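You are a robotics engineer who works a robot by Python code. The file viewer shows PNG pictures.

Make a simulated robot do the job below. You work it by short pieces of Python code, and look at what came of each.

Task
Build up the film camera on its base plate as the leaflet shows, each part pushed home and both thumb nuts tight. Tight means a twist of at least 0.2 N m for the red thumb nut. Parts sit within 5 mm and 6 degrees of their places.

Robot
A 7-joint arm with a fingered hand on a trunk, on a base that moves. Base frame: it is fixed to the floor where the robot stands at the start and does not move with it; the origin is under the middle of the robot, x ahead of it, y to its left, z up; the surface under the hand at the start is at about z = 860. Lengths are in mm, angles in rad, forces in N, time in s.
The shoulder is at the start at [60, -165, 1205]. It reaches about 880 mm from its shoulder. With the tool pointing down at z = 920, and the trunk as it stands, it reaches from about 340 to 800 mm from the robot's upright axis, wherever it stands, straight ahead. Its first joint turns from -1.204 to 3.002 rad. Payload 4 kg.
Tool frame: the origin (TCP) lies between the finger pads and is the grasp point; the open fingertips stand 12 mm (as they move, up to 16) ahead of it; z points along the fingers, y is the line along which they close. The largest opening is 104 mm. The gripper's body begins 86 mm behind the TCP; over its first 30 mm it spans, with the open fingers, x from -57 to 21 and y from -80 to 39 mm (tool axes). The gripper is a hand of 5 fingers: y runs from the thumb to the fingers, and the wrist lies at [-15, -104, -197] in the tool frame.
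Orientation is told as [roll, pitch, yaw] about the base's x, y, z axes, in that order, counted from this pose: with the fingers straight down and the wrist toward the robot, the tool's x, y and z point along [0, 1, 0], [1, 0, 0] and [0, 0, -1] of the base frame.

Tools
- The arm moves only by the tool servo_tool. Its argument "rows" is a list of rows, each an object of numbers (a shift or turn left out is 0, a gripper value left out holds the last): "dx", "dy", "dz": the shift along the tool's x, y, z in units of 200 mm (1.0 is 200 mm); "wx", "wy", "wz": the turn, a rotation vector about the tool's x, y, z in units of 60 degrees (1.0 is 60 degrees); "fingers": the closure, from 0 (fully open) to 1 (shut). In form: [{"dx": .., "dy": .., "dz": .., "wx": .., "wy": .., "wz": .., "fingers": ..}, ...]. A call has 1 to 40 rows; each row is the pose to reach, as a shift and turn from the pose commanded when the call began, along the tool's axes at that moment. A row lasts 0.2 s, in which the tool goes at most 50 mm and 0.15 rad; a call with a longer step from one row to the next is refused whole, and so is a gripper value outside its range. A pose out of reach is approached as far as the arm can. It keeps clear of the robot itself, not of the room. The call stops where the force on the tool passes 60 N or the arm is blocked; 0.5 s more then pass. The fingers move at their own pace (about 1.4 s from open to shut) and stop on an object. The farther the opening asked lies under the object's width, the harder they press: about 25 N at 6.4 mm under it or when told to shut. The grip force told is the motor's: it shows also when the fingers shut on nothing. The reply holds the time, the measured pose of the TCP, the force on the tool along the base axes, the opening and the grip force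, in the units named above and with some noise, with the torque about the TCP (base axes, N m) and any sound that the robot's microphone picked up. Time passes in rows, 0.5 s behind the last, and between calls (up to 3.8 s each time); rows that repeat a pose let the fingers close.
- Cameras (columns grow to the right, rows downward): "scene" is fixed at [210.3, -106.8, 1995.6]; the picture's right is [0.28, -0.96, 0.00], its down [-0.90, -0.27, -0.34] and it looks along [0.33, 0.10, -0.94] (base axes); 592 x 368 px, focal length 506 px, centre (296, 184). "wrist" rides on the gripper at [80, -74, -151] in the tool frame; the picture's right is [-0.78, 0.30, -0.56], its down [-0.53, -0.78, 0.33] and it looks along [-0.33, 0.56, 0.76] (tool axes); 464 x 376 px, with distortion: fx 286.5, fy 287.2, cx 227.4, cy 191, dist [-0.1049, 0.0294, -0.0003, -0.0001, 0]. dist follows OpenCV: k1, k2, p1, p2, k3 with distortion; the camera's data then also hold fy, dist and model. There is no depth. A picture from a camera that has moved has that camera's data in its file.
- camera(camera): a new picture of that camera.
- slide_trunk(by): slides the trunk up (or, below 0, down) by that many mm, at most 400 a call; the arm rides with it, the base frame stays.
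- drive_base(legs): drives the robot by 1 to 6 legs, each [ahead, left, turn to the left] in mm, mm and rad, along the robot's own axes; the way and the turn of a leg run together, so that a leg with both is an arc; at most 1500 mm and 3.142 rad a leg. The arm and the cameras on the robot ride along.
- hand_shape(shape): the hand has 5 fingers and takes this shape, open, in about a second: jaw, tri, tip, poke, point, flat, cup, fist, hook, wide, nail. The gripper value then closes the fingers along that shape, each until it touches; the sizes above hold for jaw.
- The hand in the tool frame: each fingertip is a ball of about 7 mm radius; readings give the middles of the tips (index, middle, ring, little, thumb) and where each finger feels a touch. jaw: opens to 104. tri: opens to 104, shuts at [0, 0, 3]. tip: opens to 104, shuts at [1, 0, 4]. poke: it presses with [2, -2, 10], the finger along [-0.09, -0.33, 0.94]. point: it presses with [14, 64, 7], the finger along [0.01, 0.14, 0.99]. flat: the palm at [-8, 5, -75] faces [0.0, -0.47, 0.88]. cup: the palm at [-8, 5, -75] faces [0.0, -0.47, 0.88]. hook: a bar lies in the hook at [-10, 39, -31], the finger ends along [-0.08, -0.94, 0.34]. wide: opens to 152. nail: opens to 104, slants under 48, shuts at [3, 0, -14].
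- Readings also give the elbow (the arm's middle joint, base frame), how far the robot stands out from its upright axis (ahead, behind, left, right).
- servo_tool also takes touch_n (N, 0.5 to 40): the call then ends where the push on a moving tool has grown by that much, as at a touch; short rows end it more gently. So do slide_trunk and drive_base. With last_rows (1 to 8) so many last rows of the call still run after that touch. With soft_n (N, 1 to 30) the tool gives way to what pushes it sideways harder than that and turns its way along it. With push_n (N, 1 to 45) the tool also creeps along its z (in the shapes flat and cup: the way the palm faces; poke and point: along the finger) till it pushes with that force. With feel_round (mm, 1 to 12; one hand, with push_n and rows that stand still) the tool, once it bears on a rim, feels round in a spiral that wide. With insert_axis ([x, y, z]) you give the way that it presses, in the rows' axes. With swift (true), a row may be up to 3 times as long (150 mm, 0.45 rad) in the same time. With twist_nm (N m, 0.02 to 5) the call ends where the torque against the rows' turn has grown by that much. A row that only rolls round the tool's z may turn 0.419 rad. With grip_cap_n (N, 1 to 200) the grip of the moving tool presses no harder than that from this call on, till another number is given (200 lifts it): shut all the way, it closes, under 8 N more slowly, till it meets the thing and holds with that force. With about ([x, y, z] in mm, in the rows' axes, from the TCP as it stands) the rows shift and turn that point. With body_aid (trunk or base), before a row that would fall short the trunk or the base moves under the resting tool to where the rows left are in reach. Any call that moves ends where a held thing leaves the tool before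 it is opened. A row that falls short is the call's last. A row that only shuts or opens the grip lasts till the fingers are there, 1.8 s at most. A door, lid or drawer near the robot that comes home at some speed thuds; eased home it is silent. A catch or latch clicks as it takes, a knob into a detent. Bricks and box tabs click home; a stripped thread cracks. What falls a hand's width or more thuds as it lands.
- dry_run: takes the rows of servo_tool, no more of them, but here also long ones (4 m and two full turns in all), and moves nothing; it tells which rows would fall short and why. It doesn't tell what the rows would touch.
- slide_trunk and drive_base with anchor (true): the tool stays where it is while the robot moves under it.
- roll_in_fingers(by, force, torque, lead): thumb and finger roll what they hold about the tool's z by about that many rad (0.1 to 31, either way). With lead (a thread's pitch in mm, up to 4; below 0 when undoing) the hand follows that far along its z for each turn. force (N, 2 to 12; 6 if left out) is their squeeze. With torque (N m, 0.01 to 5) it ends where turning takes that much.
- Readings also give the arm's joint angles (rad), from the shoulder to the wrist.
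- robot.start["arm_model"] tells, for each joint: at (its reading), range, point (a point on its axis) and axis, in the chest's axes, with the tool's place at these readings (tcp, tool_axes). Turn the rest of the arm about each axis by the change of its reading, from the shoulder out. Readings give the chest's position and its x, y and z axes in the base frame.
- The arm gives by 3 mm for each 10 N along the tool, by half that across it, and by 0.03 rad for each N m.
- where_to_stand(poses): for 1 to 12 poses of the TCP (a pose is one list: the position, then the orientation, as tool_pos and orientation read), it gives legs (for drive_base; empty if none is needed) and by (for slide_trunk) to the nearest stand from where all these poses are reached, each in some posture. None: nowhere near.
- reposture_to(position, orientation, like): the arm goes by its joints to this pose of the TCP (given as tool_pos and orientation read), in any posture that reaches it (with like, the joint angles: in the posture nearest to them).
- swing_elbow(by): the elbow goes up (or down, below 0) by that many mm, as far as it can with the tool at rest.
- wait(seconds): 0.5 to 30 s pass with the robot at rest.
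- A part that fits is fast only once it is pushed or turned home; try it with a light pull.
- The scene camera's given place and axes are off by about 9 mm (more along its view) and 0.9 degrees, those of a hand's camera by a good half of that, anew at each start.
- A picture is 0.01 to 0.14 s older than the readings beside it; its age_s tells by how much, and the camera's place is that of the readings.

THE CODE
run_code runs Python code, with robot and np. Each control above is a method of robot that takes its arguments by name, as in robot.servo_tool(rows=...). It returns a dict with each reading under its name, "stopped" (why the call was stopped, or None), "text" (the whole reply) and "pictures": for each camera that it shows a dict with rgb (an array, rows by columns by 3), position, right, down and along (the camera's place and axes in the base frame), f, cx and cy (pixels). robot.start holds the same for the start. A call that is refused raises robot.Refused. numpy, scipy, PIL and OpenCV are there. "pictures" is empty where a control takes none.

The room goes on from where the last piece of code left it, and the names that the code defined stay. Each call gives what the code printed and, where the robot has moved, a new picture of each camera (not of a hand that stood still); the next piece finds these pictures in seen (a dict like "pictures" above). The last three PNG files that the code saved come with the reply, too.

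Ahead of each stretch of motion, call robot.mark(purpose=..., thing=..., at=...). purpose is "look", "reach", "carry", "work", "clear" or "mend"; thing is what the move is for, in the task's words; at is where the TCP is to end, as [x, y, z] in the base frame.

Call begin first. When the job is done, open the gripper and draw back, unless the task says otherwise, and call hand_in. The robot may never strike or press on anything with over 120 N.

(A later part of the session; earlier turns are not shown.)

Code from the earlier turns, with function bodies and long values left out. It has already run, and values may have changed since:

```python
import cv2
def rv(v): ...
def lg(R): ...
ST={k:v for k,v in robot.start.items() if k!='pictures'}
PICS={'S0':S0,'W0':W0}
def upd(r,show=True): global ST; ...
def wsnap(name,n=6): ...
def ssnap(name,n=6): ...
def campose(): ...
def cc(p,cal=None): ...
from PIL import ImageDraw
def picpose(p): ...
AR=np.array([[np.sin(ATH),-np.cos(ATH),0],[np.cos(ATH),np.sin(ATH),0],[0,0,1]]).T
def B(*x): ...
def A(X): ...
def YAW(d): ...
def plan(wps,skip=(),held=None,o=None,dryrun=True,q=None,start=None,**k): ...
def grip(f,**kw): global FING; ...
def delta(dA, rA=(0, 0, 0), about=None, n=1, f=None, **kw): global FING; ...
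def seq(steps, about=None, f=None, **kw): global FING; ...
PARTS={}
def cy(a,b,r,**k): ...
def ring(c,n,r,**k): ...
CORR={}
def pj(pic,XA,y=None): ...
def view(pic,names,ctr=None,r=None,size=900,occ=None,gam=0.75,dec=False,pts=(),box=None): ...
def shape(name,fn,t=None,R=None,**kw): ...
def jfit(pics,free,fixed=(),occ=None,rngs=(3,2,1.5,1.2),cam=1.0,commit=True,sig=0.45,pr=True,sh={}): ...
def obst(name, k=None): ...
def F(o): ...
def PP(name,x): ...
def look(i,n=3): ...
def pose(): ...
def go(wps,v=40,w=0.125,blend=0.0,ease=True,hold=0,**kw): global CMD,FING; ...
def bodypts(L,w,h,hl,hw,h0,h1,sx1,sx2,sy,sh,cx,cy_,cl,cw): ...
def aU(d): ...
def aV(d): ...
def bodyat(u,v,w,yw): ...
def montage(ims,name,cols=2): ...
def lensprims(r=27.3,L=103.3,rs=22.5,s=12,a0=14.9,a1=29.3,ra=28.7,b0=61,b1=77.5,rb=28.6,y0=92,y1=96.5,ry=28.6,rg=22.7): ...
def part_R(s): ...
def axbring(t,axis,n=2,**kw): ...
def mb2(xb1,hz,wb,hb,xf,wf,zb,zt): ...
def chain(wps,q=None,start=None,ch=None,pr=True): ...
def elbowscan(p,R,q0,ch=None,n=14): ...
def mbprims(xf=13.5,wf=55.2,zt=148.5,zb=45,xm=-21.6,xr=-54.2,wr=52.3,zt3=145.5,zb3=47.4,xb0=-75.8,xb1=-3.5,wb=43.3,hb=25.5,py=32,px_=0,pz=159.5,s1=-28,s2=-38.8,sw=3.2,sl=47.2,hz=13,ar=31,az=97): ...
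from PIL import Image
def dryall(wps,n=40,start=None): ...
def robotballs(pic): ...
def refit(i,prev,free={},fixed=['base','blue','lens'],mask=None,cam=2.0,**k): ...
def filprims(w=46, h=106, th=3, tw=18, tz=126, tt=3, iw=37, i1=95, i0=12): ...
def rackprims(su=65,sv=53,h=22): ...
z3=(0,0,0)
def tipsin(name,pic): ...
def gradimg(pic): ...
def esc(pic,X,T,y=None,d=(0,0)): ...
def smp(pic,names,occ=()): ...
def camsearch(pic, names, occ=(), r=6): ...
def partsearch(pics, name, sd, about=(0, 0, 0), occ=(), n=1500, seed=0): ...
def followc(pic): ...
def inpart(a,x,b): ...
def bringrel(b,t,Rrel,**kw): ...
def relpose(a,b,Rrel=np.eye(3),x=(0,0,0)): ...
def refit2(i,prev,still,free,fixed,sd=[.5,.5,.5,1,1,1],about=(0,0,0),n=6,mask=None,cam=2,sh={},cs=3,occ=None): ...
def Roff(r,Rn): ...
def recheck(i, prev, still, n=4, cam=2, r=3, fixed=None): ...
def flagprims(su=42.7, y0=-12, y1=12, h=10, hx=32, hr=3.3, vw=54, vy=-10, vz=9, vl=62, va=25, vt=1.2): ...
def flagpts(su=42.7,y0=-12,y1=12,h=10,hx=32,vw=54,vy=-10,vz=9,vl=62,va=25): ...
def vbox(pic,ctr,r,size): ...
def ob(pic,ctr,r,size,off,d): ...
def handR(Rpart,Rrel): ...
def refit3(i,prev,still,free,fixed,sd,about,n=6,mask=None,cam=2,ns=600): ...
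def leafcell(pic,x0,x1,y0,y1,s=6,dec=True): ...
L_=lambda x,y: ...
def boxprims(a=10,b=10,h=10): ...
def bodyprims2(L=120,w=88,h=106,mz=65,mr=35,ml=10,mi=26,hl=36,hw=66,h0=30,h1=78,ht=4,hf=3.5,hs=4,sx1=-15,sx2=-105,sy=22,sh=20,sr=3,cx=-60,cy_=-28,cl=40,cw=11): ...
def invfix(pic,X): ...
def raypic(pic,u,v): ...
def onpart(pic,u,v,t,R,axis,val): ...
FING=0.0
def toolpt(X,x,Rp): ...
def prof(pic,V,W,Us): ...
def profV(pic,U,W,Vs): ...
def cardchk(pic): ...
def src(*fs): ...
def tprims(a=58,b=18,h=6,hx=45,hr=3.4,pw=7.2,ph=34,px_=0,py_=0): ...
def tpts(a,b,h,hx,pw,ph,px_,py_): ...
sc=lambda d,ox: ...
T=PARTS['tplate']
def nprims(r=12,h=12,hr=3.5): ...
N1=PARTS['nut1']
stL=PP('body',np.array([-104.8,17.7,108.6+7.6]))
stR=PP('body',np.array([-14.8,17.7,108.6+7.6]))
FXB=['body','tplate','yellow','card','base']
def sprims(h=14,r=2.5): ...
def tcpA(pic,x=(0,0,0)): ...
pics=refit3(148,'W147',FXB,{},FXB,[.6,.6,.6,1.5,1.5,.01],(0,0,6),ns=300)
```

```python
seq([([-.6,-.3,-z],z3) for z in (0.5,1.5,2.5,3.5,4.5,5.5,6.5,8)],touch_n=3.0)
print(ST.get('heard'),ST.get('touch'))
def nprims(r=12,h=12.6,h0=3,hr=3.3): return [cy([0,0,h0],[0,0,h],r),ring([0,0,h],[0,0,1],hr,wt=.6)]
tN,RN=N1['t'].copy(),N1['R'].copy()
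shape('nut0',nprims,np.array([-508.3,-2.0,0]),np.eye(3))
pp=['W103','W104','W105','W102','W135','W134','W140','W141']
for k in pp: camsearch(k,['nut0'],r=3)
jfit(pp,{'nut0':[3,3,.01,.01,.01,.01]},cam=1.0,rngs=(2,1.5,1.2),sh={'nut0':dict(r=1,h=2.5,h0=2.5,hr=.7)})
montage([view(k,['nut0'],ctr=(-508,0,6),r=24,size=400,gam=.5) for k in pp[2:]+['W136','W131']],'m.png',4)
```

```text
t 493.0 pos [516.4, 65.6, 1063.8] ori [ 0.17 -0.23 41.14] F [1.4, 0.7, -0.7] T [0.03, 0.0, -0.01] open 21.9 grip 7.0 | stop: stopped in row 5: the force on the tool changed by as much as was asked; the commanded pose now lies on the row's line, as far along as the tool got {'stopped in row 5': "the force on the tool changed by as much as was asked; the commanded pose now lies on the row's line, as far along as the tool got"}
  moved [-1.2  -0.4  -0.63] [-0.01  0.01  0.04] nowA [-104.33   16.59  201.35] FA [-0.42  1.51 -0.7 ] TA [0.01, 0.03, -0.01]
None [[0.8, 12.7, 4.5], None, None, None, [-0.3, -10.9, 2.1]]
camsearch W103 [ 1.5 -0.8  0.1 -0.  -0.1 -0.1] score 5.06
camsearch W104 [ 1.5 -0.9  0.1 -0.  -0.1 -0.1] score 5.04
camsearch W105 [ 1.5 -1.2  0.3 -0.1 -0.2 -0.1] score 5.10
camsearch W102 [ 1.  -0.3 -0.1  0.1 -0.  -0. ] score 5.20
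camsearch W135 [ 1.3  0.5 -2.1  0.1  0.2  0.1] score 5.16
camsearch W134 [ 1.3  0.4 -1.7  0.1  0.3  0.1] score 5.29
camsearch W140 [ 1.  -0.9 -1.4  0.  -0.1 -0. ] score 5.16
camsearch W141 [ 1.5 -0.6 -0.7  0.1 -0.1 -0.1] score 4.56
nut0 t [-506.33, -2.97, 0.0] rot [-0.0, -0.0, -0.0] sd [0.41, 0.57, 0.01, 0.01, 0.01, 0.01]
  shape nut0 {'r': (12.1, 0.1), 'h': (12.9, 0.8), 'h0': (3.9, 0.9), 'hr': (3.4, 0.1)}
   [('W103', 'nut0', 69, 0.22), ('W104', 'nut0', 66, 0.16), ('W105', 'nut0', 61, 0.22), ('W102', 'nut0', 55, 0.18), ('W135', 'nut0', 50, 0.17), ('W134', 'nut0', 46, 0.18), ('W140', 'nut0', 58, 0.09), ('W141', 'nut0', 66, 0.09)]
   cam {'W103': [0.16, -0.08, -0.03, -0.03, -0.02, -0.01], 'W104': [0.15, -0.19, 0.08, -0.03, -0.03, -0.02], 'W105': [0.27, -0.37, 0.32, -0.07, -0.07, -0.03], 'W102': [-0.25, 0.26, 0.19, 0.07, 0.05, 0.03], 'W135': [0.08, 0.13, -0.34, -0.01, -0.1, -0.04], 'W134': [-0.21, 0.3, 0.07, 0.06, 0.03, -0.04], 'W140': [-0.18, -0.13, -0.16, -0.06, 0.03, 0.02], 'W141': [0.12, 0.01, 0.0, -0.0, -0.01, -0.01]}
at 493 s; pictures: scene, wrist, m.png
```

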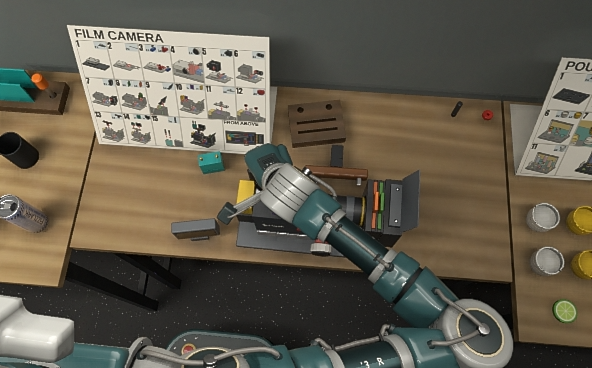

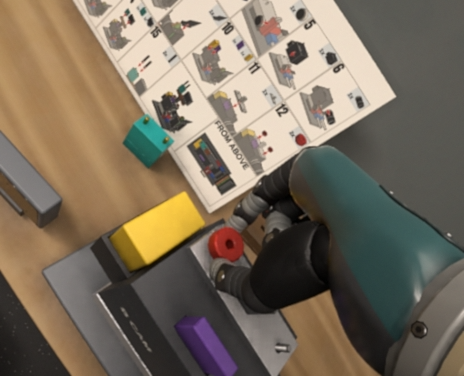

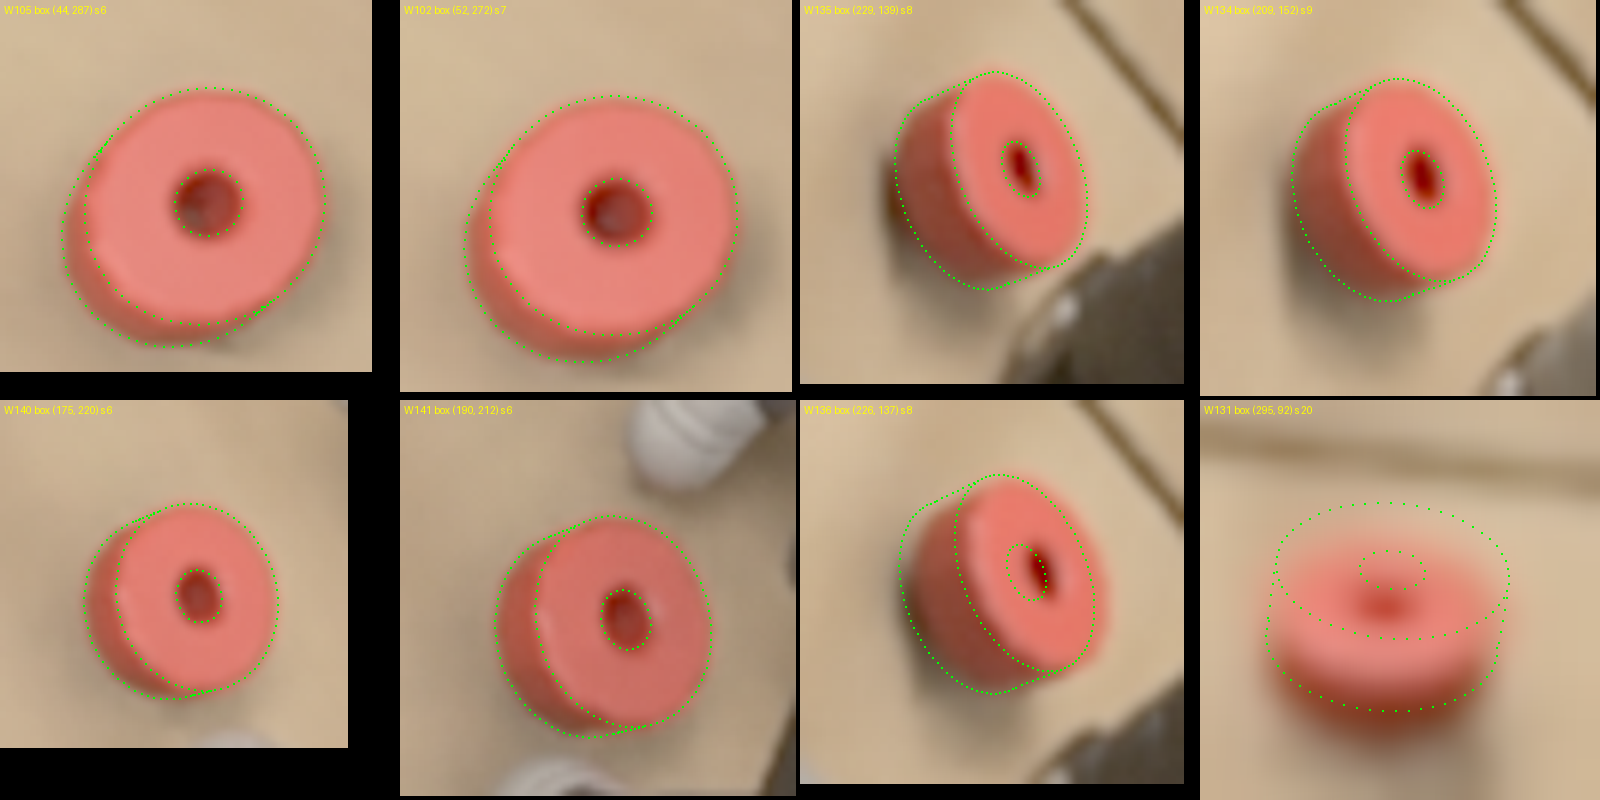

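```python
shape('nut1',nprims,r=12.05,h=13,h0=4,hr=3.4,t=np.array([-104.8,17.7,190.0]),R=np.eye(3));N1=PARTS['nut1']
def nutz(i,prev,nm,st,z0):
    pics=look(i,4);CORR[pics[0]]=CORR[prev].copy();CORR[pics[1]]=CORR['S143'].copy()
    P=PARTS[nm];P['t']=st+[0,0,z0];P['R']=np.eye(3)
    camsearch(pics[0],FXB,[nm],r=3);jfit(pics[:1],{'body':[.01]*6},fixed=FXB[1:],occ=FXB+[nm],cam=2,rngs=(1.5,1.2),pr=False);y=CORR[pics[0]].copy()
    partsearch(pics[:1],nm,[.2,.2,2,.5,.5,.01],about=(0,0,8),occ=FXB,n=200)
    jfit(pics[:1],{nm:[.25,.25,3,.5,.5,.01]},fixed=FXB,cam=2,rngs=(1.5,1.2),pr=False)
    print('nut gap',P['t']-st,'TCP',tcpA(pics[0])-st);tipsin(nm,pics[0]);return pics
T['t']=PP('body',np.array([-59.4,17.6,108.6]));T['R']=YAW(-.6)
pics=nutz(149,'W148','nut1',stL,5.5)
robot.mark(purpose='work',thing='red thumb nut',at=(pose()[0]-[0,0,4]).round().tolist())
r=upd(robot.roll_in_fingers(by=12.6,force=6,torque=0.3,lead=1.0));print(r['text'])
pics=nutz(150,'W149','nut1',stL,3.5)
montage([view(k,['nut1'] if k=='W150' else [],box=(185,205,275,295),size=720,gam=.6) for k in ('W149','W150')],'m.png',2)
```

```text
camsearch W149 [-2.4  0.4  1.5 -0.3 -0.1 -0.3] score 4.69
partsearch nut1 [-0.  -0.  -0.2  0.1 -0.2 -0. ] score 5.16 from 5.14 [np.float64(5.16), np.float64(5.16), np.float64(5.16), np.float64(5.16), np.float64(5.16)]
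nut gap [-0.01 -0.01  5.47] TCP [ 2.05 -0.41 15.74]
tips in nut1 [[-6.3, 14.6, 6.8], [10.6, -14.9, 8.3]] touch [[-5.0, 10.2, 5.8], [7.8, -9.7, 8.1]]
t 527.1 pos [514.6, 65.6, 1061.1] ori [ 0.11 -0.23 41.14] F [-0.1, -0.4, 0.3] T [-0.03, 0.01, 0.0] open 25.4 grip 0.1 | stop: None {'fingers rolled': 12.671, 'strokes': 17}
t: 527.1
tool_pos: [514.6, 65.6, 1061.1]
orientation: [0.002, -0.004, 0.718]
force: [-0.1, -0.4, 0.3]
ft_torque: [-0.03, 0.01, 0.0]
opening: 25.4
grasp_force: 0.1
shape: tip
fingertips: [[8.0, 19.4, 4.4], [-8.0, -3.4, -50.9], [-25.2, -6.8, -58.9], [-36.2, -7.3, -64.1], [-8.0, -19.6, 3.3]]
joint angles: [0.695, 1.197, -1.009, 2.244, 0.852, -0.967, 0.555]
elbow: [301.9, -298.7, 1275.6]
trunk travel left (down, up): [-873.0, 37.0]
robot x, y, heading: [53.7, 134.7, 0.199]
stands out: [492.0, 240.0, 240.0, 553.0]
chest position: [54.8, 132.1, 1377.8]
chest axes: [[0.9799, 0.1996, -0.0016], [-0.1996, 0.9799, 0.0031], [0.0022, -0.0027, 1.0]]
stops so far: 1, the hardest at 64 N
fingers rolled: 12.671
strokes: 17
camsearch W150 [-0.9  0.5  2.  -0.3  0.1 -0.1] score 4.60
partsearch nut1 [-0.  -0.  -0.9  0.  -0.   0. ] score 4.75 from 4.57 [np.float64(4.75), np.float64(4.75), np.float64(4.75), np.float64(4.75), np.float64(4.75)]
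nut gap [-0.03 -0.03  2.85] TCP [ 2.06 -1.16 13.26]
tips in nut1 [[-14.5, 11.7, 6.1], [18.8, -14.1, 7.0]] touch []
at 527 s; pictures: scene, wrist, m.png
```

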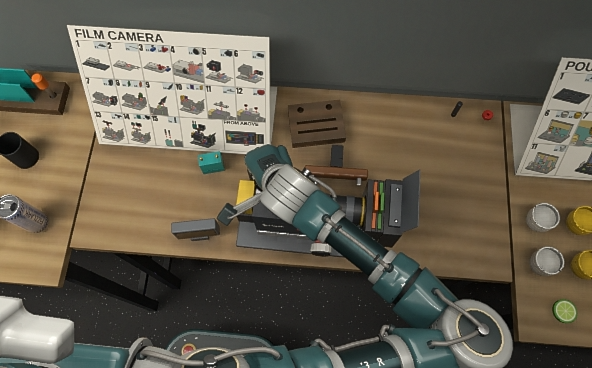

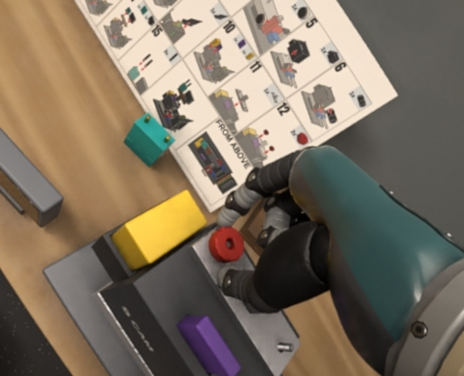

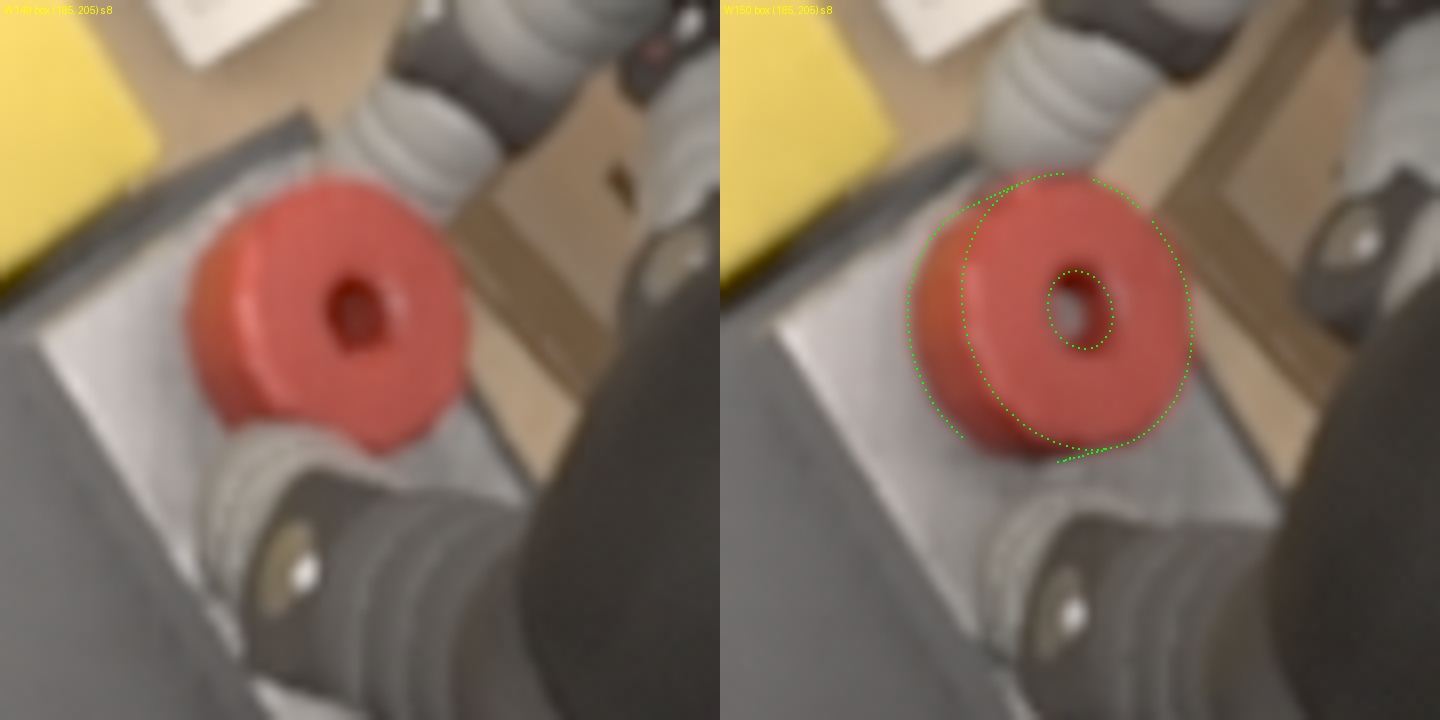

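```python
r=upd(robot.roll_in_fingers(by=20,force=6,torque=0.3,lead=0.5));print(r['text'])
pics=nutz(151,'W150','nut1',stL,0.3)
montage([view(k,['nut1'] if k=='W151' else [],box=(185,205,275,295),size=720,gam=.6) for k in ('W150','W151')],'m.png',2)
```

```text
t 591.4 pos [523.8, 69.0, 1056.6] ori [ 1.83  0.23 -7.45] F [0.2, -0.4, 0.0] T [0.01, -0.03, -0.01] open 83.4 grip 0.1 | stop: None {'fingers rolled': 10.123, 'strokes': 13}
t: 591.4
tool_pos: [523.8, 69.0, 1056.6]
orientation: [0.032, 0.004, -0.13]
force: [0.2, -0.4, 0.0]
mean force: [0.37, -1.74, 1.55]
ft_torque: [0.01, -0.03, -0.01]
opening: 83.4
grasp_force: 0.1
shape: tip
fingertips: [[-0.4, 47.8, 3.1], [-8.9, -4.3, -47.7], [-25.2, -7.8, -55.3], [-36.1, -8.3, -61.9], [0.0, -48.7, 2.3]]
joint angles: [0.513, 0.857, -0.822, 2.288, 0.356, -1.677, 1.316]
elbow: [315.7, -234.0, 1180.9]
trunk travel left (down, up): [-873.0, 37.0]
robot x, y, heading: [53.7, 134.6, 0.199]
stands out: [509.0, 240.0, 240.0, 492.0]
chest position: [54.8, 132.6, 1377.9]
chest axes: [[0.9798, 0.1997, -0.0017], [-0.1997, 0.9798, 0.0027], [0.0022, -0.0023, 1.0]]
stops so far: 1, the hardest at 64 N
fingers rolled: 10.123
strokes: 13
camsearch W151 [ 0.2 -1.   2.  -0.2  0.  -0.1] score 4.23
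partsearch nut1 [-0.   0.   0.2  0.  -0.1 -0. ] score 4.83 from 4.81 [np.float64(4.83), np.float64(4.82), np.float64(4.82), np.float64(4.82), np.float64(4.82)]
nut gap [-0.01  0.15  0.66] TCP [-0.16  9.75  7.51]
tips in nut1 [[15.4, 54.8, 3.7], [-15.8, -36.6, 4.6]] touch []
at 591 s; pictures: scene, wrist, m.png
```

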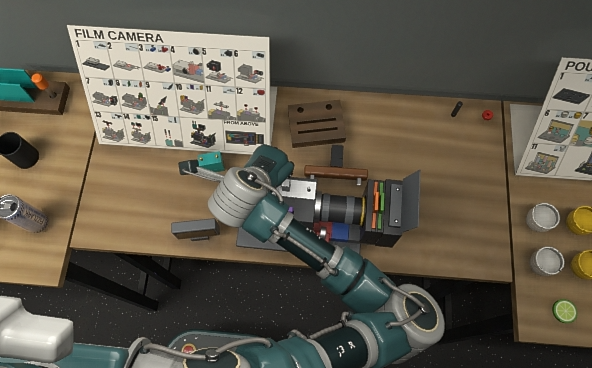

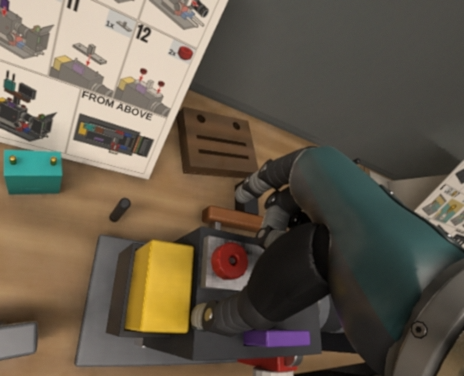

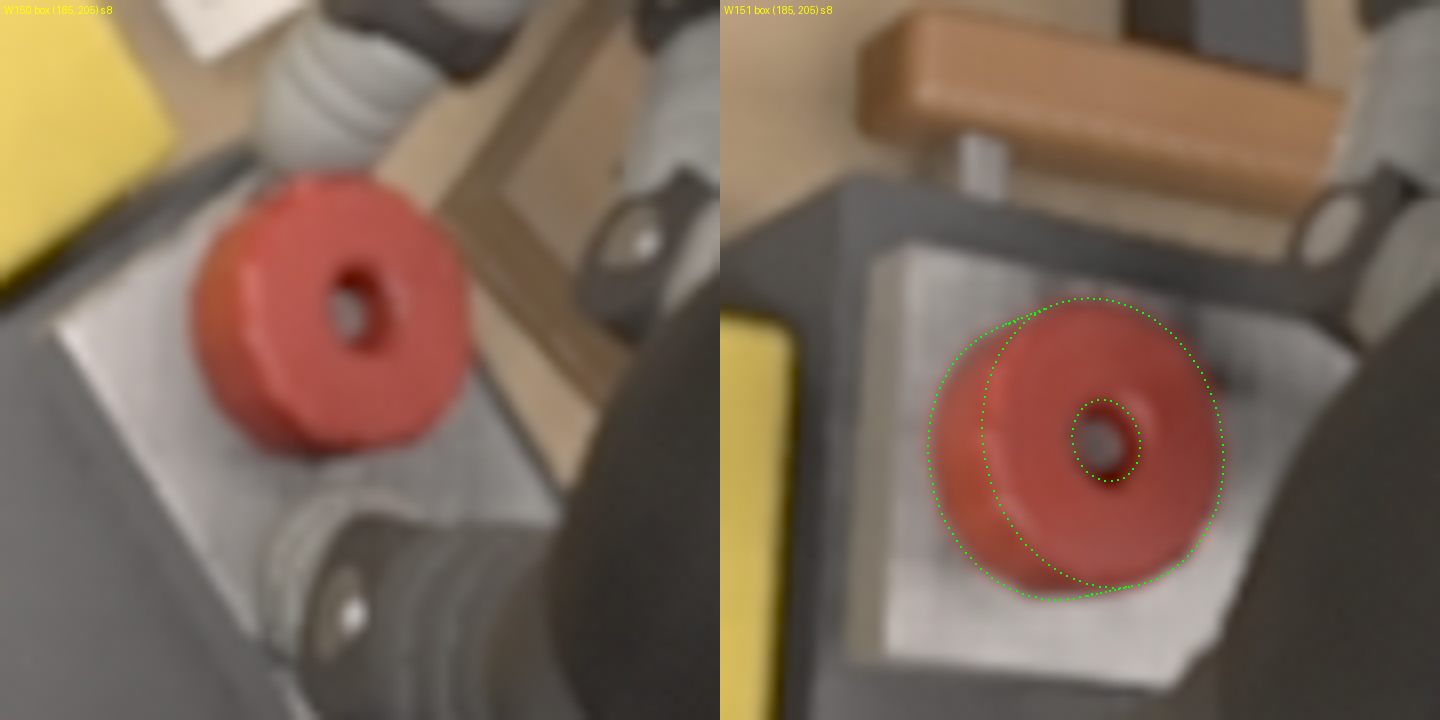

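```python
for k,v in r.items():
    if k not in('pictures','text'): print(k,':',v)
print(robot.roll_in_fingers.__doc__)
print(FING)
jfit(['W151'],{'tplate':[.5,.5,.3,.2,.2,.5],'card':[.3,.5,.5,2,.3,.3],'yellow':[.5,.5,.5,1,1,1]},fixed=['body','base'],cam=2,rngs=(1.5,1.2),commit=False)
montage([view('W151',['tplate','body','card','yellow'],size=1400)],'m.png',1)
```

```text
stopped : None
t : 591.4
tool_pos : [523.8, 69.0, 1056.6]
orientation : [0.032, 0.004, -0.13]
force : [0.2, -0.4, 0.0]
mean force : [0.37, -1.74, 1.55]
ft_torque : [0.01, -0.03, -0.01]
opening : 83.4
grasp_force : 0.1
shape : tip
fingertips : [[-0.4, 47.8, 3.1], [-8.9, -4.3, -47.7], [-25.2, -7.8, -55.3], [-36.1, -8.3, -61.9], [0.0, -48.7, 2.3]]
joint angles : [0.513, 0.857, -0.822, 2.288, 0.356, -1.677, 1.316]
elbow : [315.7, -234.0, 1180.9]
trunk travel left (down, up) : [-873.0, 37.0]
robot x, y, heading : [53.7, 134.6, 0.199]
stands out : [509.0, 240.0, 240.0, 492.0]
chest position : [54.8, 132.6, 1377.9]
chest axes : [[0.9798, 0.1997, -0.0017], [-0.1997, 0.9798, 0.0027], [0.0022, -0.0023, 1.0]]
stops so far : 1, the hardest at 64 N
fingers rolled : 10.123
strokes : 13
None
0.9999999999999998
tplate t [-59.61, 17.98, 176.98] rot [0.01, -0.02, -0.48] sd [0.19, 0.18, 0.27, 0.19, 0.19, 0.21]
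card t [-59.51, -35.45, 175.68] rot [-68.18, 68.18, 69.98] sd [0.3, 0.5, 0.5, 2.0, 0.3, 0.3]
yellow t [-138.88, 0.21, 95.04] rot [0.11, -0.2, 0.06] sd [0.35, 0.29, 0.33, 0.25, 0.27, 0.23]
   [('W151', 'tplate', 69, 0.11), ('W151', 'yellow', 78, 0.13), ('W151', 'body', 188, 0.16), ('W151', 'base', 133, 0.25)]
   cam {'W151': [-0.45, -1.96, 1.98, 0.01, -0.06, -0.21]}
at 591 s; pictures: m.png
```

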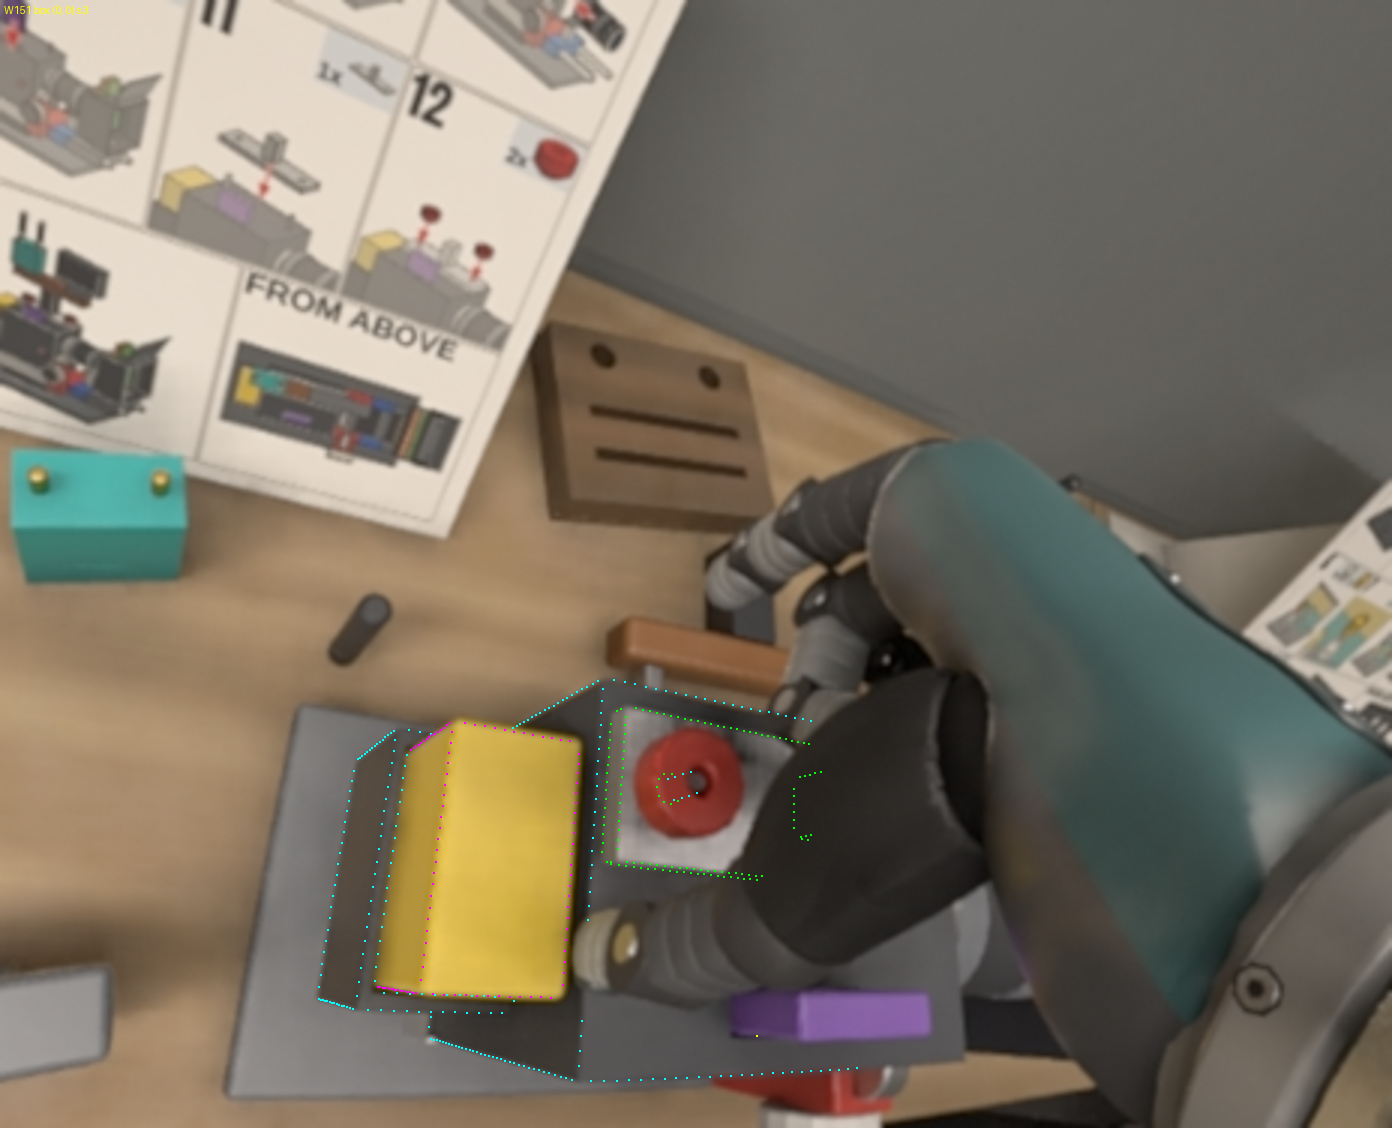

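```python
print(PICS['W103']['st']['fingertips'],PICS['W33']['st']['fingertips'])
FING=F(83.4)
robot.mark(purpose='work',thing='red thumb nut',at=B(stL+[0,0,12]).round().tolist())
corr=tcpA('W151')-A(picpose('W151')[0]);print('corr',corr)
def nutpose(st,yw,z=12.3,c=(0.6,1.8)):
    R=handR(np.eye(3),YAW(yw));return B(st+[0,0,z]-corr)-R@np.array([c[0],c[1],0]),R
p0,R0=campose();p1,R1=nutpose(stL,35)
wps=[(p0+[0,0,7],R0,F(70)),(p1+[0,0,3],R1,F(42))]
plan(wps,o=42,skip=('tplate#0','body#0','body#6'),dryrun=False)
plan([(p1,R1),nutpose(stL,-25)],o=24,start=(p1+[0,0,3],R1),skip=('tplate#0','body#0','body#6'))
```

```text
[[8.6, 18.7, 4.2], [-9.2, 17.9, 3.9], [-25.4, -7.0, -55.6], [-36.4, -8.2, -62.1], [0.2, -19.6, 3.4]] [[9.0, 14.9, 3.8], [-9.5, 15.8, 3.4], [-24.6, -6.7, -61.6], [-35.8, -8.1, -67.3], [-0.4, -18.8, 2.6]]
corr [ 0.18  2.17 -2.29]
rows 10 err 0.0 q [0.59, 1.19, -0.87, 2.22, 0.95, -0.97, 0.37] margin [1.67, 1.27, 1.69, 0.2, 1.91, 0.34, 1.68] elbowA [ 211.57 -271.93  405.16]
clear: [('card#0', 8, 'row9', 's13'), ('yellow#0', 15, 'row0', 's12'), ('tplate#1', 16, 'row0', 's6'), ('body#3', 50, 'row0', 's12'), ('body#5', 55, 'row0', 's10')]
rows 10 err 0.0 q [0.57, 0.84, -0.89, 2.31, 0.34, -1.81, 1.44] margin [1.68, 1.24, 1.67, 0.18, 1.95, 0.2, 1.57] elbowA [ 144.78 -223.32  321.15]
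clear: [('card#0', 11, 'row1', 's13'), ('yellow#0', 16, 'row1', 's0'), ('tplate#1', 19, 'row9', 's7'), ('body#3', 51, 'row1', 's0'), ('body#5', 58, 'row9', 's10')]
at 591 s; pictures: none, as the robot has not moved
```

```python
delta([0,-3,7],f=FING)
upd(robot.hand_shape(shape='tri'));FING=0
p0,R0=campose();p1,R1=nutpose(stL,28);Rm=rv(lg(R1@R0.T)*0.15)@R0
go([(p1+[0,0,3],Rm,F(52)),(p1+[0,0,1],R1,F(38)),(p1,R1,F(36))],blend=1.5,hold=1)
pics=nutz(152,'W151','nut1',stL,0.3)
montage([view('W152',['nut1'],box=(165,185,295,315),size=780,gam=.6)],'m.png',1)
```

```text
t 591.9 pos [520.5, 68.3, 1063.6] ori [ 1.83  0.23 -7.45] F [0.1, 1.0, 0.3] T [-0.02, 0.02, -0.02] open 84.3 grip 0.0 | stop: None 
  moved [ 0.1  -2.97  7.05] [-0.    0.09 -0.09] nowA [-105.03   22.34  201.35] FA [-0.96  0.29  0.3 ] TA [-0.02, -0.02, -0.02]
t 592.8 pos [521.7, 69.0, 1062.7] ori [ 1.83  0.23 -7.45] F [-0.2, -1.2, -0.2] T [0.01, 0.0, 0.02] open 96.8 grip 0.1 | stop: None 
t 596.7 pos [514.6, 64.7, 1062.2] ori [ 0.17 -0.06 39.3 ] F [-0.2, 0.5, -0.1] T [0.03, 0.02, 0.0] open 35.4 grip 0.1 | stop: None 
  atA [-102.95   15.74  199.58] errA [0.65 1.49 0.49] [-0.02  0.11  0.06] FA [-0.53 -0.1  -0.1 ] q [0.527, 1.141, -0.812, 2.255, 0.822, -1.052, 0.534]
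camsearch W152 [-1.2  0.2  2.7 -0.  -0.1 -0.2] score 4.61
partsearch nut1 [-0.   0.   0.9  0.1 -0.1  0. ] score 5.38 from 5.17 [np.float64(5.38), np.float64(5.38), np.float64(5.37), np.float64(5.38), np.float64(5.38)]
nut gap [ 0.02 -0.03  1.48] TCP [ 2.06 -1.89 13.13]
tips in nut1 [[-17.9, 15.8, 7.2], [-2.3, 23.5, 7.1], [14.4, -24.5, 8.3]] touch []
at 597 s; pictures: scene, wrist, m.png
```

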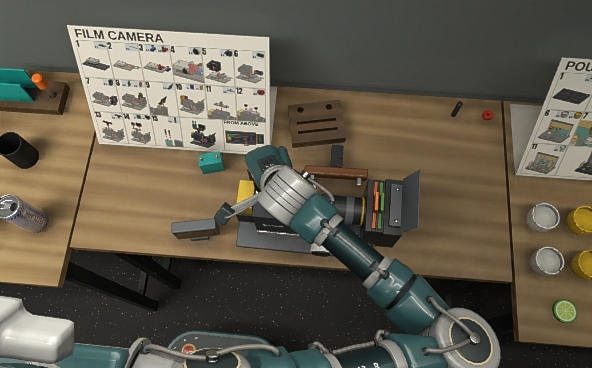

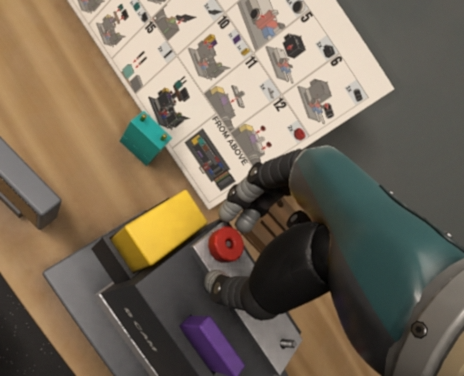

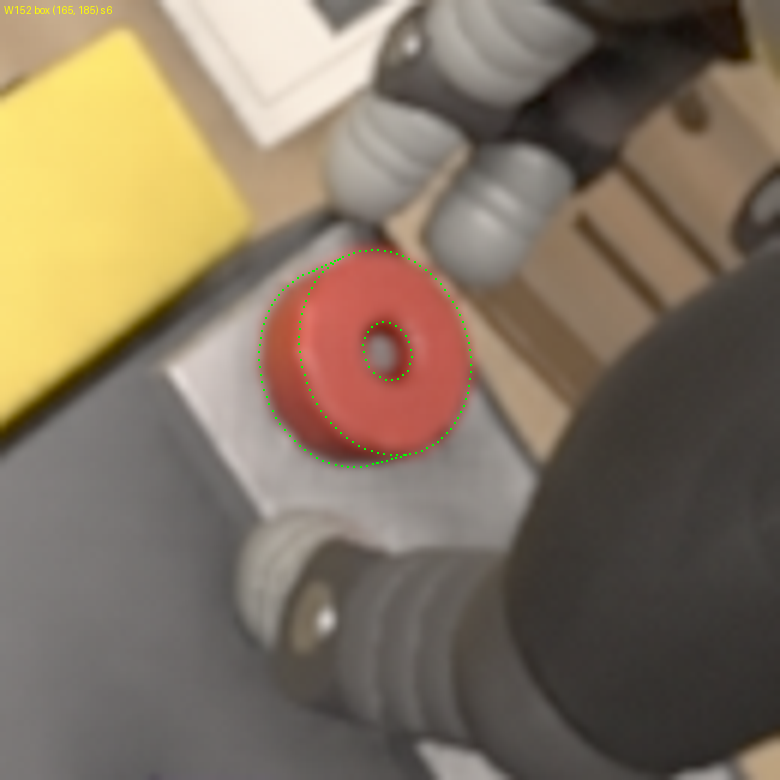

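```python
seq([([-.6,1.1,0],z3,F(30)),([-.6,1.1,0],z3,1),([-.6,1.1,0],z3,1)],grip_cap_n=8)
grip(1,n=3,grip_cap_n=24)
print(ST['fingertips'],ST.get('touch'),'FA',np.array(ST.get('mean force') or ST['force'])@AR,ST['ft_torque'])
def twist(deg,step=3,nm=0.3,hold=0,**kw):
    p,R=campose();c=A(p+R@np.array([0.3,1.2,0]))
    n=int(np.ceil(abs(deg)/step));st=[(z3,[0,0,-deg*k/n]) for k in range(1,n+1)];st+=st[-1:]*hold
    if nm: kw['twist_nm']=nm
    r=seq(st,about=c,**kw);print('  yaw',np.degrees(ST['orientation'][2])-11.15,'tips',ST['fingertips'][0],ST['fingertips'][1],ST['fingertips'][4],'heard',ST.get('heard'));return r
r=twist(48,3,0.3);print(r['text'][-400:])
wsnap('W153',2)
montage([view(k,[],box=(165,185,295,315),size=780,gam=.6) for k in ('W152','W153')],'m.png',2)
```

```text
t 598.8 pos [515.4, 67.2, 1061.8] ori [ 0.17 -0.06 39.19] F [-0.1, -0.4, -0.3] T [0.02, -0.02, 0.0] open 19.6 grip 5.0 | stop: None 
  moved [-0.83 -1.26  0.83] [-0.01  0.09 -0.08] nowA [-104.05   14.57  200.59] FA [ 0.34  0.46 -0.22] TA [0.02, 0.02, 0.0]
t 599.7 pos [515.0, 67.4, 1061.9] ori [ 0.17 -0.17 39.3 ] F [-0.2, 0.3, -0.3] T [0.04, -0.03, -0.02] open 16.5 grip 16.9 | stop: None 
  tips [[6.9, 15.6, 3.9], [-9.0, 14.2, 2.8], [-25.0, -4.3, -65.0], [-37.2, -4.8, -70.1], [0.5, -16.1, 2.9]]
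[[6.9, 15.6, 3.9], [-9.0, 14.2, 2.8], [-25.0, -4.3, -65.0], [-37.2, -4.8, -70.1], [0.5, -16.1, 2.9]] [[4.4, 12.1, 3.5], [-6.5, 11.7, 3.9], None, None, [-0.5, -10.6, 1.5]] FA [ 0.45 -0.61  0.04] [0.04, -0.03, -0.02]
t 604.0 pos [513.2, 66.7, 1061.2] ori [ 0.17  0.17 -8.31] F [1.4, -4.0, -0.1] T [0.03, -0.03, 0.23] open 15.0 grip 24.0 | stop: None 
  moved [-1.75  1.75 -0.55] [ -0.1    0.01 -47.62] nowA [-106.08   15.96  200.11] FA [ 4.2  0.6 -0.1] TA [0.04, 0.02, 0.23]
  yaw -19.457888029396937 tips [7.2, 15.4, 2.8] [-10.0, 13.6, 3.5] [-1.9, -14.8, 2.1] heard None
, -1.756, 1.318]
elbow: [316.2, -226.4, 1177.8]
joints allow a turn about the tool's z of: [0.349, -4.538]
trunk travel left (down, up): [-873.0, 37.0]
robot x, y, heading: [53.7, 134.7, 0.199]
stands out: [489.0, 240.0, 240.0, 489.0]
chest position: [55.1, 130.9, 1377.7]
chest axes: [[0.9799, 0.1997, -0.0019], [-0.1997, 0.9799, 0.0032], [0.0025, -0.0028, 1.0]]
stops so far: 1, the hardest at 64 N
at 604 s; pictures: scene, wrist, m.png
```

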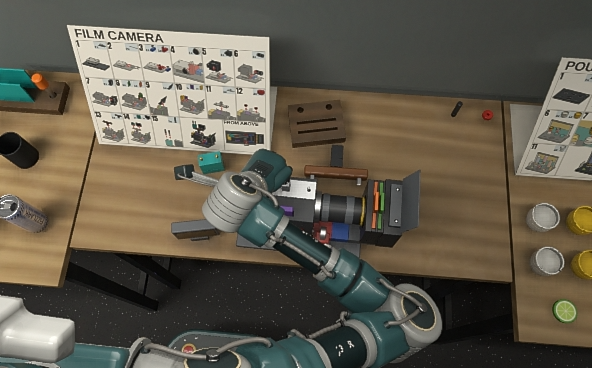

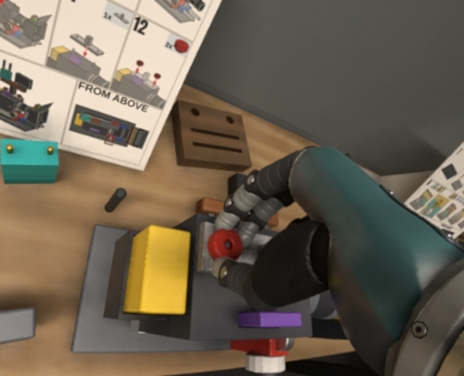

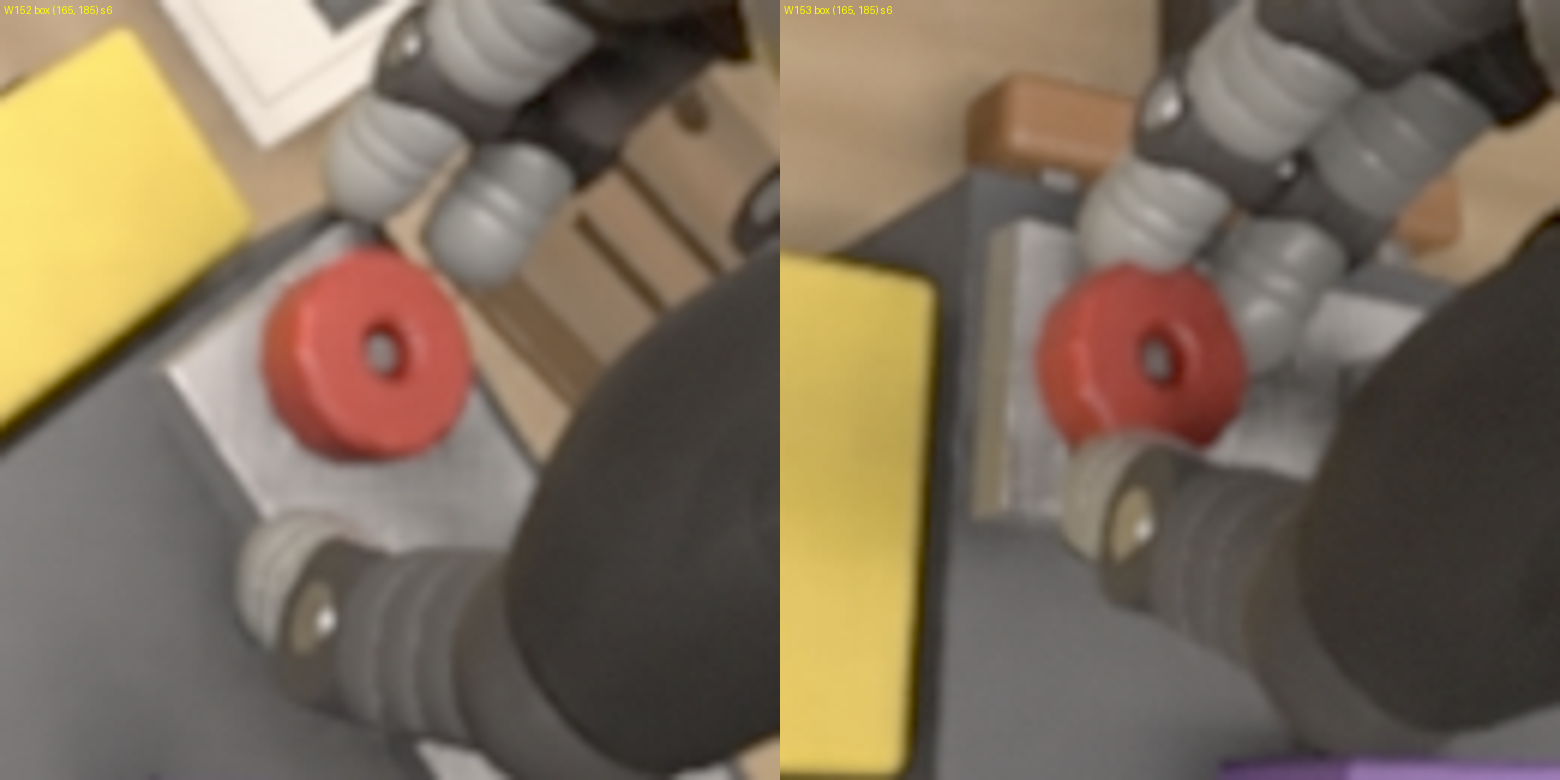

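```python
def tq(n=8):
    a=[]
    for i in range(n):
        r=robot.camera(camera='wrist')
        if 'ft_torque' in r: a.append(r['ft_torque'][2])
    return a
print(tq(6))
r=twist(15,2.5,0.09,grip_cap_n=200);print(r['stopped'],tq(6))
wsnap('W154',2)
montage([view(k,[],box=(195,215,255,275),size=780,gam=.6) for k in ('W153','W154')],'m.png',2)
```

```text
[]
t 605.4 pos [513.1, 66.7, 1061.2] ori [  0.     0.06 -23.26] F [-2.1, -4.6, 0.4] T [-0.01, -0.03, 0.29] open 15.6 grip 25.4 | stop: None 
  moved [ 1.39 -1.54  0.16] [  0.02  -0.13 -14.9 ] nowA [-104.69   14.42  200.27] FA [ 4.11 -2.95  0.4 ] TA [0.03, -0.02, 0.29]
  yaw -34.41208648231142 tips [7.5, 15.3, 3.1] [-10.0, 13.6, 3.5] [-1.9, -14.8, 2.1] heard None
None []
at 605 s; pictures: scene, wrist, m.png
```

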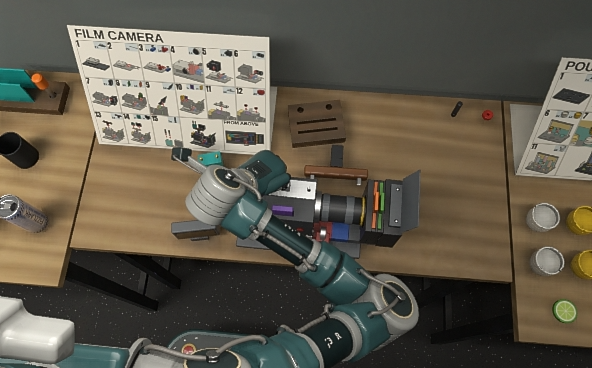

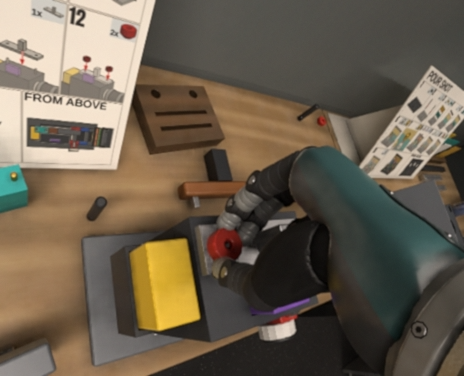

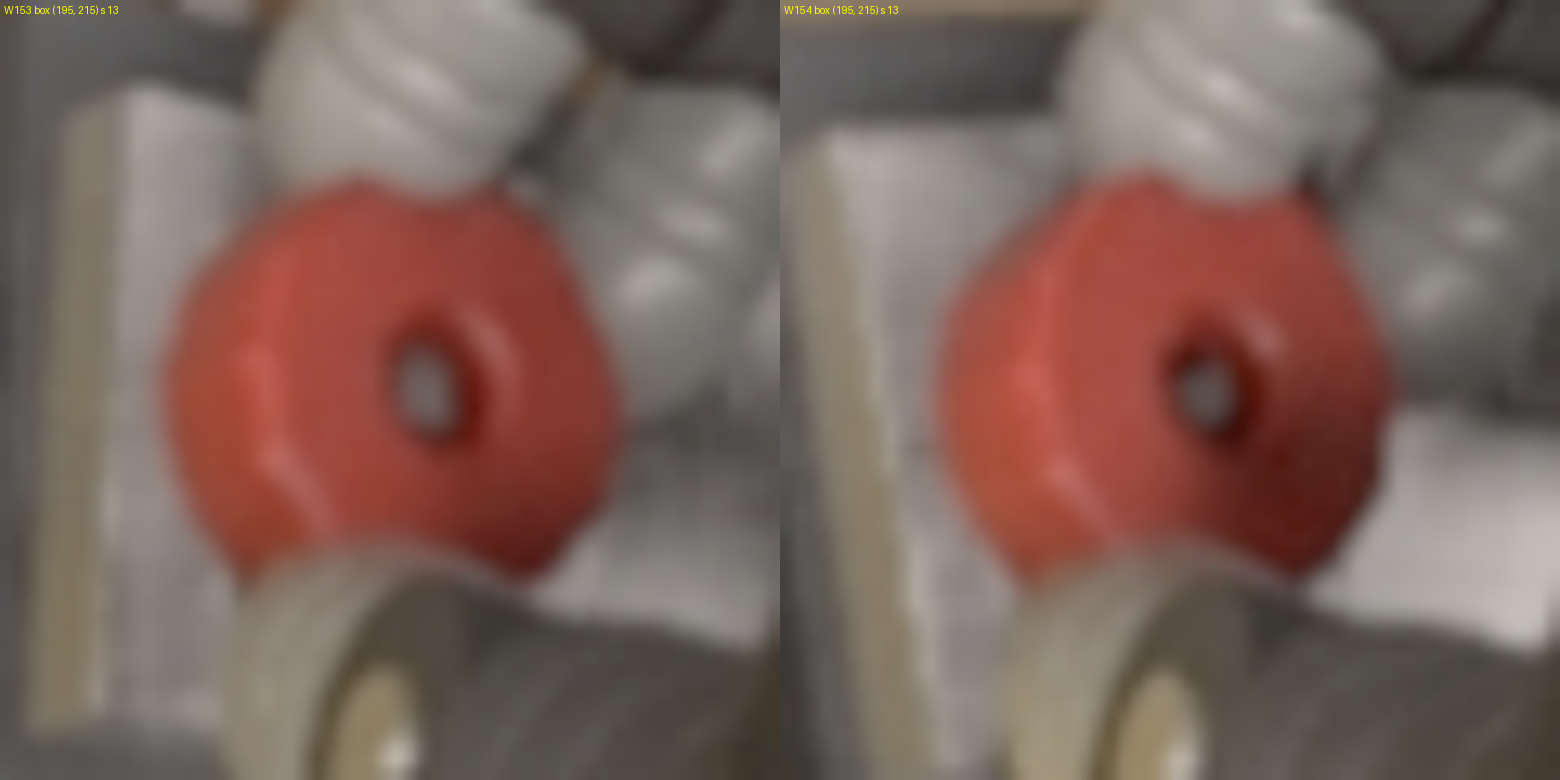

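```python
N1['t']=stL.copy();N1['R']=np.eye(3);obst('nut1')
print('robot axis A',A(np.array([53.7,134.7,0])),'chest',A(np.array(ST['chest position'])))
def floormap(pic,z=-862,U0=-900,U1=900,V0=-900,V1=500,s=.5):
    Ug,Vg=np.meshgrid(np.arange(U0,U1,1/s),np.arange(V1,V0,-1/s));X=np.stack([Ug,Vg,np.full_like(Ug,z)],-1).reshape(-1,3)
    c=cc(pic);d=(B(X)-c['position']);zz=d@c['along'];rr=np.linalg.norm(d,axis=1)
    uv=pj(pic,X);uv[zz/rr<0.55]=-10
    im=cv2.remap(c['fl'].astype(np.float32),uv[:,0].reshape(Ug.shape).astype(np.float32),uv[:,1].reshape(Ug.shape).astype(np.float32),cv2.INTER_LINEAR)
    I=Image.fromarray((255*(np.clip(im,0,255)/255)**.5).astype(np.uint8));d=ImageDraw.Draw(I)
    for u in range(U0,U1,100): d.line([(u-U0)*s,0,(u-U0)*s,8],fill='yellow');d.text(((u-U0)*s,10),str(u),fill='yellow')
    for v in range(V0,V1,100): d.line([0,(V1-v)*s,8,(V1-v)*s],fill='yellow');d.text((10,(V1-v)*s),str(v),fill='yellow')
    a=A(np.array([53.7,134.7,0]));x,y=(a[0]-U0)*s,(V1-a[1])*s;d.ellipse([x-240*s,y-240*s,x+240*s,y+240*s],outline='red');d.text((30,30),pic,fill='yellow')
    return I
import cv2
ssnap('S154',3);CORR['S154']=CORR['S143'].copy()
montage([floormap('S154'),floormap('S140'),floormap('W128',z=-862+200),floormap('W137')],'m.png',2)
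def posel(p,R):
    from scipy.spatial.transform import Rotation as Rr
    R0_=np.array([[0,1,0],[1,0,0],[0,0,-1.]]).T
    return list(map(float,p))+Rr.from_matrix(R@R0_.T).as_euler('xyz').tolist()
for yw in (-30,0,30):
    R=handR(np.eye(3),YAW(yw));print(yw,robot.where_to_stand(poses=[posel(B([400,317,11]),R),posel(B([400,317,100]),R),posel(B(stR+[0,0,12]),handR(np.eye(3),YAW(10)))])['text'][:300])
```

```text
robot axis A [-260.49 -423.01 -862.8 ] chest [-256.51 -422.98  514.9 ]
Traceback (most recent call last):
  File "code333", line 15, in <module>
    montage([floormap('S154'),floormap('S140'),floormap('W128',z=-862+200),floormap('W137')],'m.png',2)
             ~~~~~~~~^^^^^^^^
  File "code333", line 5, in floormap
    c=cc(pic);d=(B(X)-c['position']);zz=d@c['along'];rr=np.linalg.norm(d,axis=1)
                 ~^^^
  File "code17", line 4, in B
    def B(*x): return AO+AR@np.array(x[0] if len(x)==1 else x,float)
                         ~~^~~~~~~~~~~~~~~~~~~~~~~~~~~~~~~~~~~~~~~~~
ValueError: matmul: Input operand 1 has a mismatch in its core dimension 0, with gufunc signature (n?,k),(k,m?)->(n?,m?) (size 630000 is different from 3)
at 605 s; pictures: none, as the robot has not moved
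```

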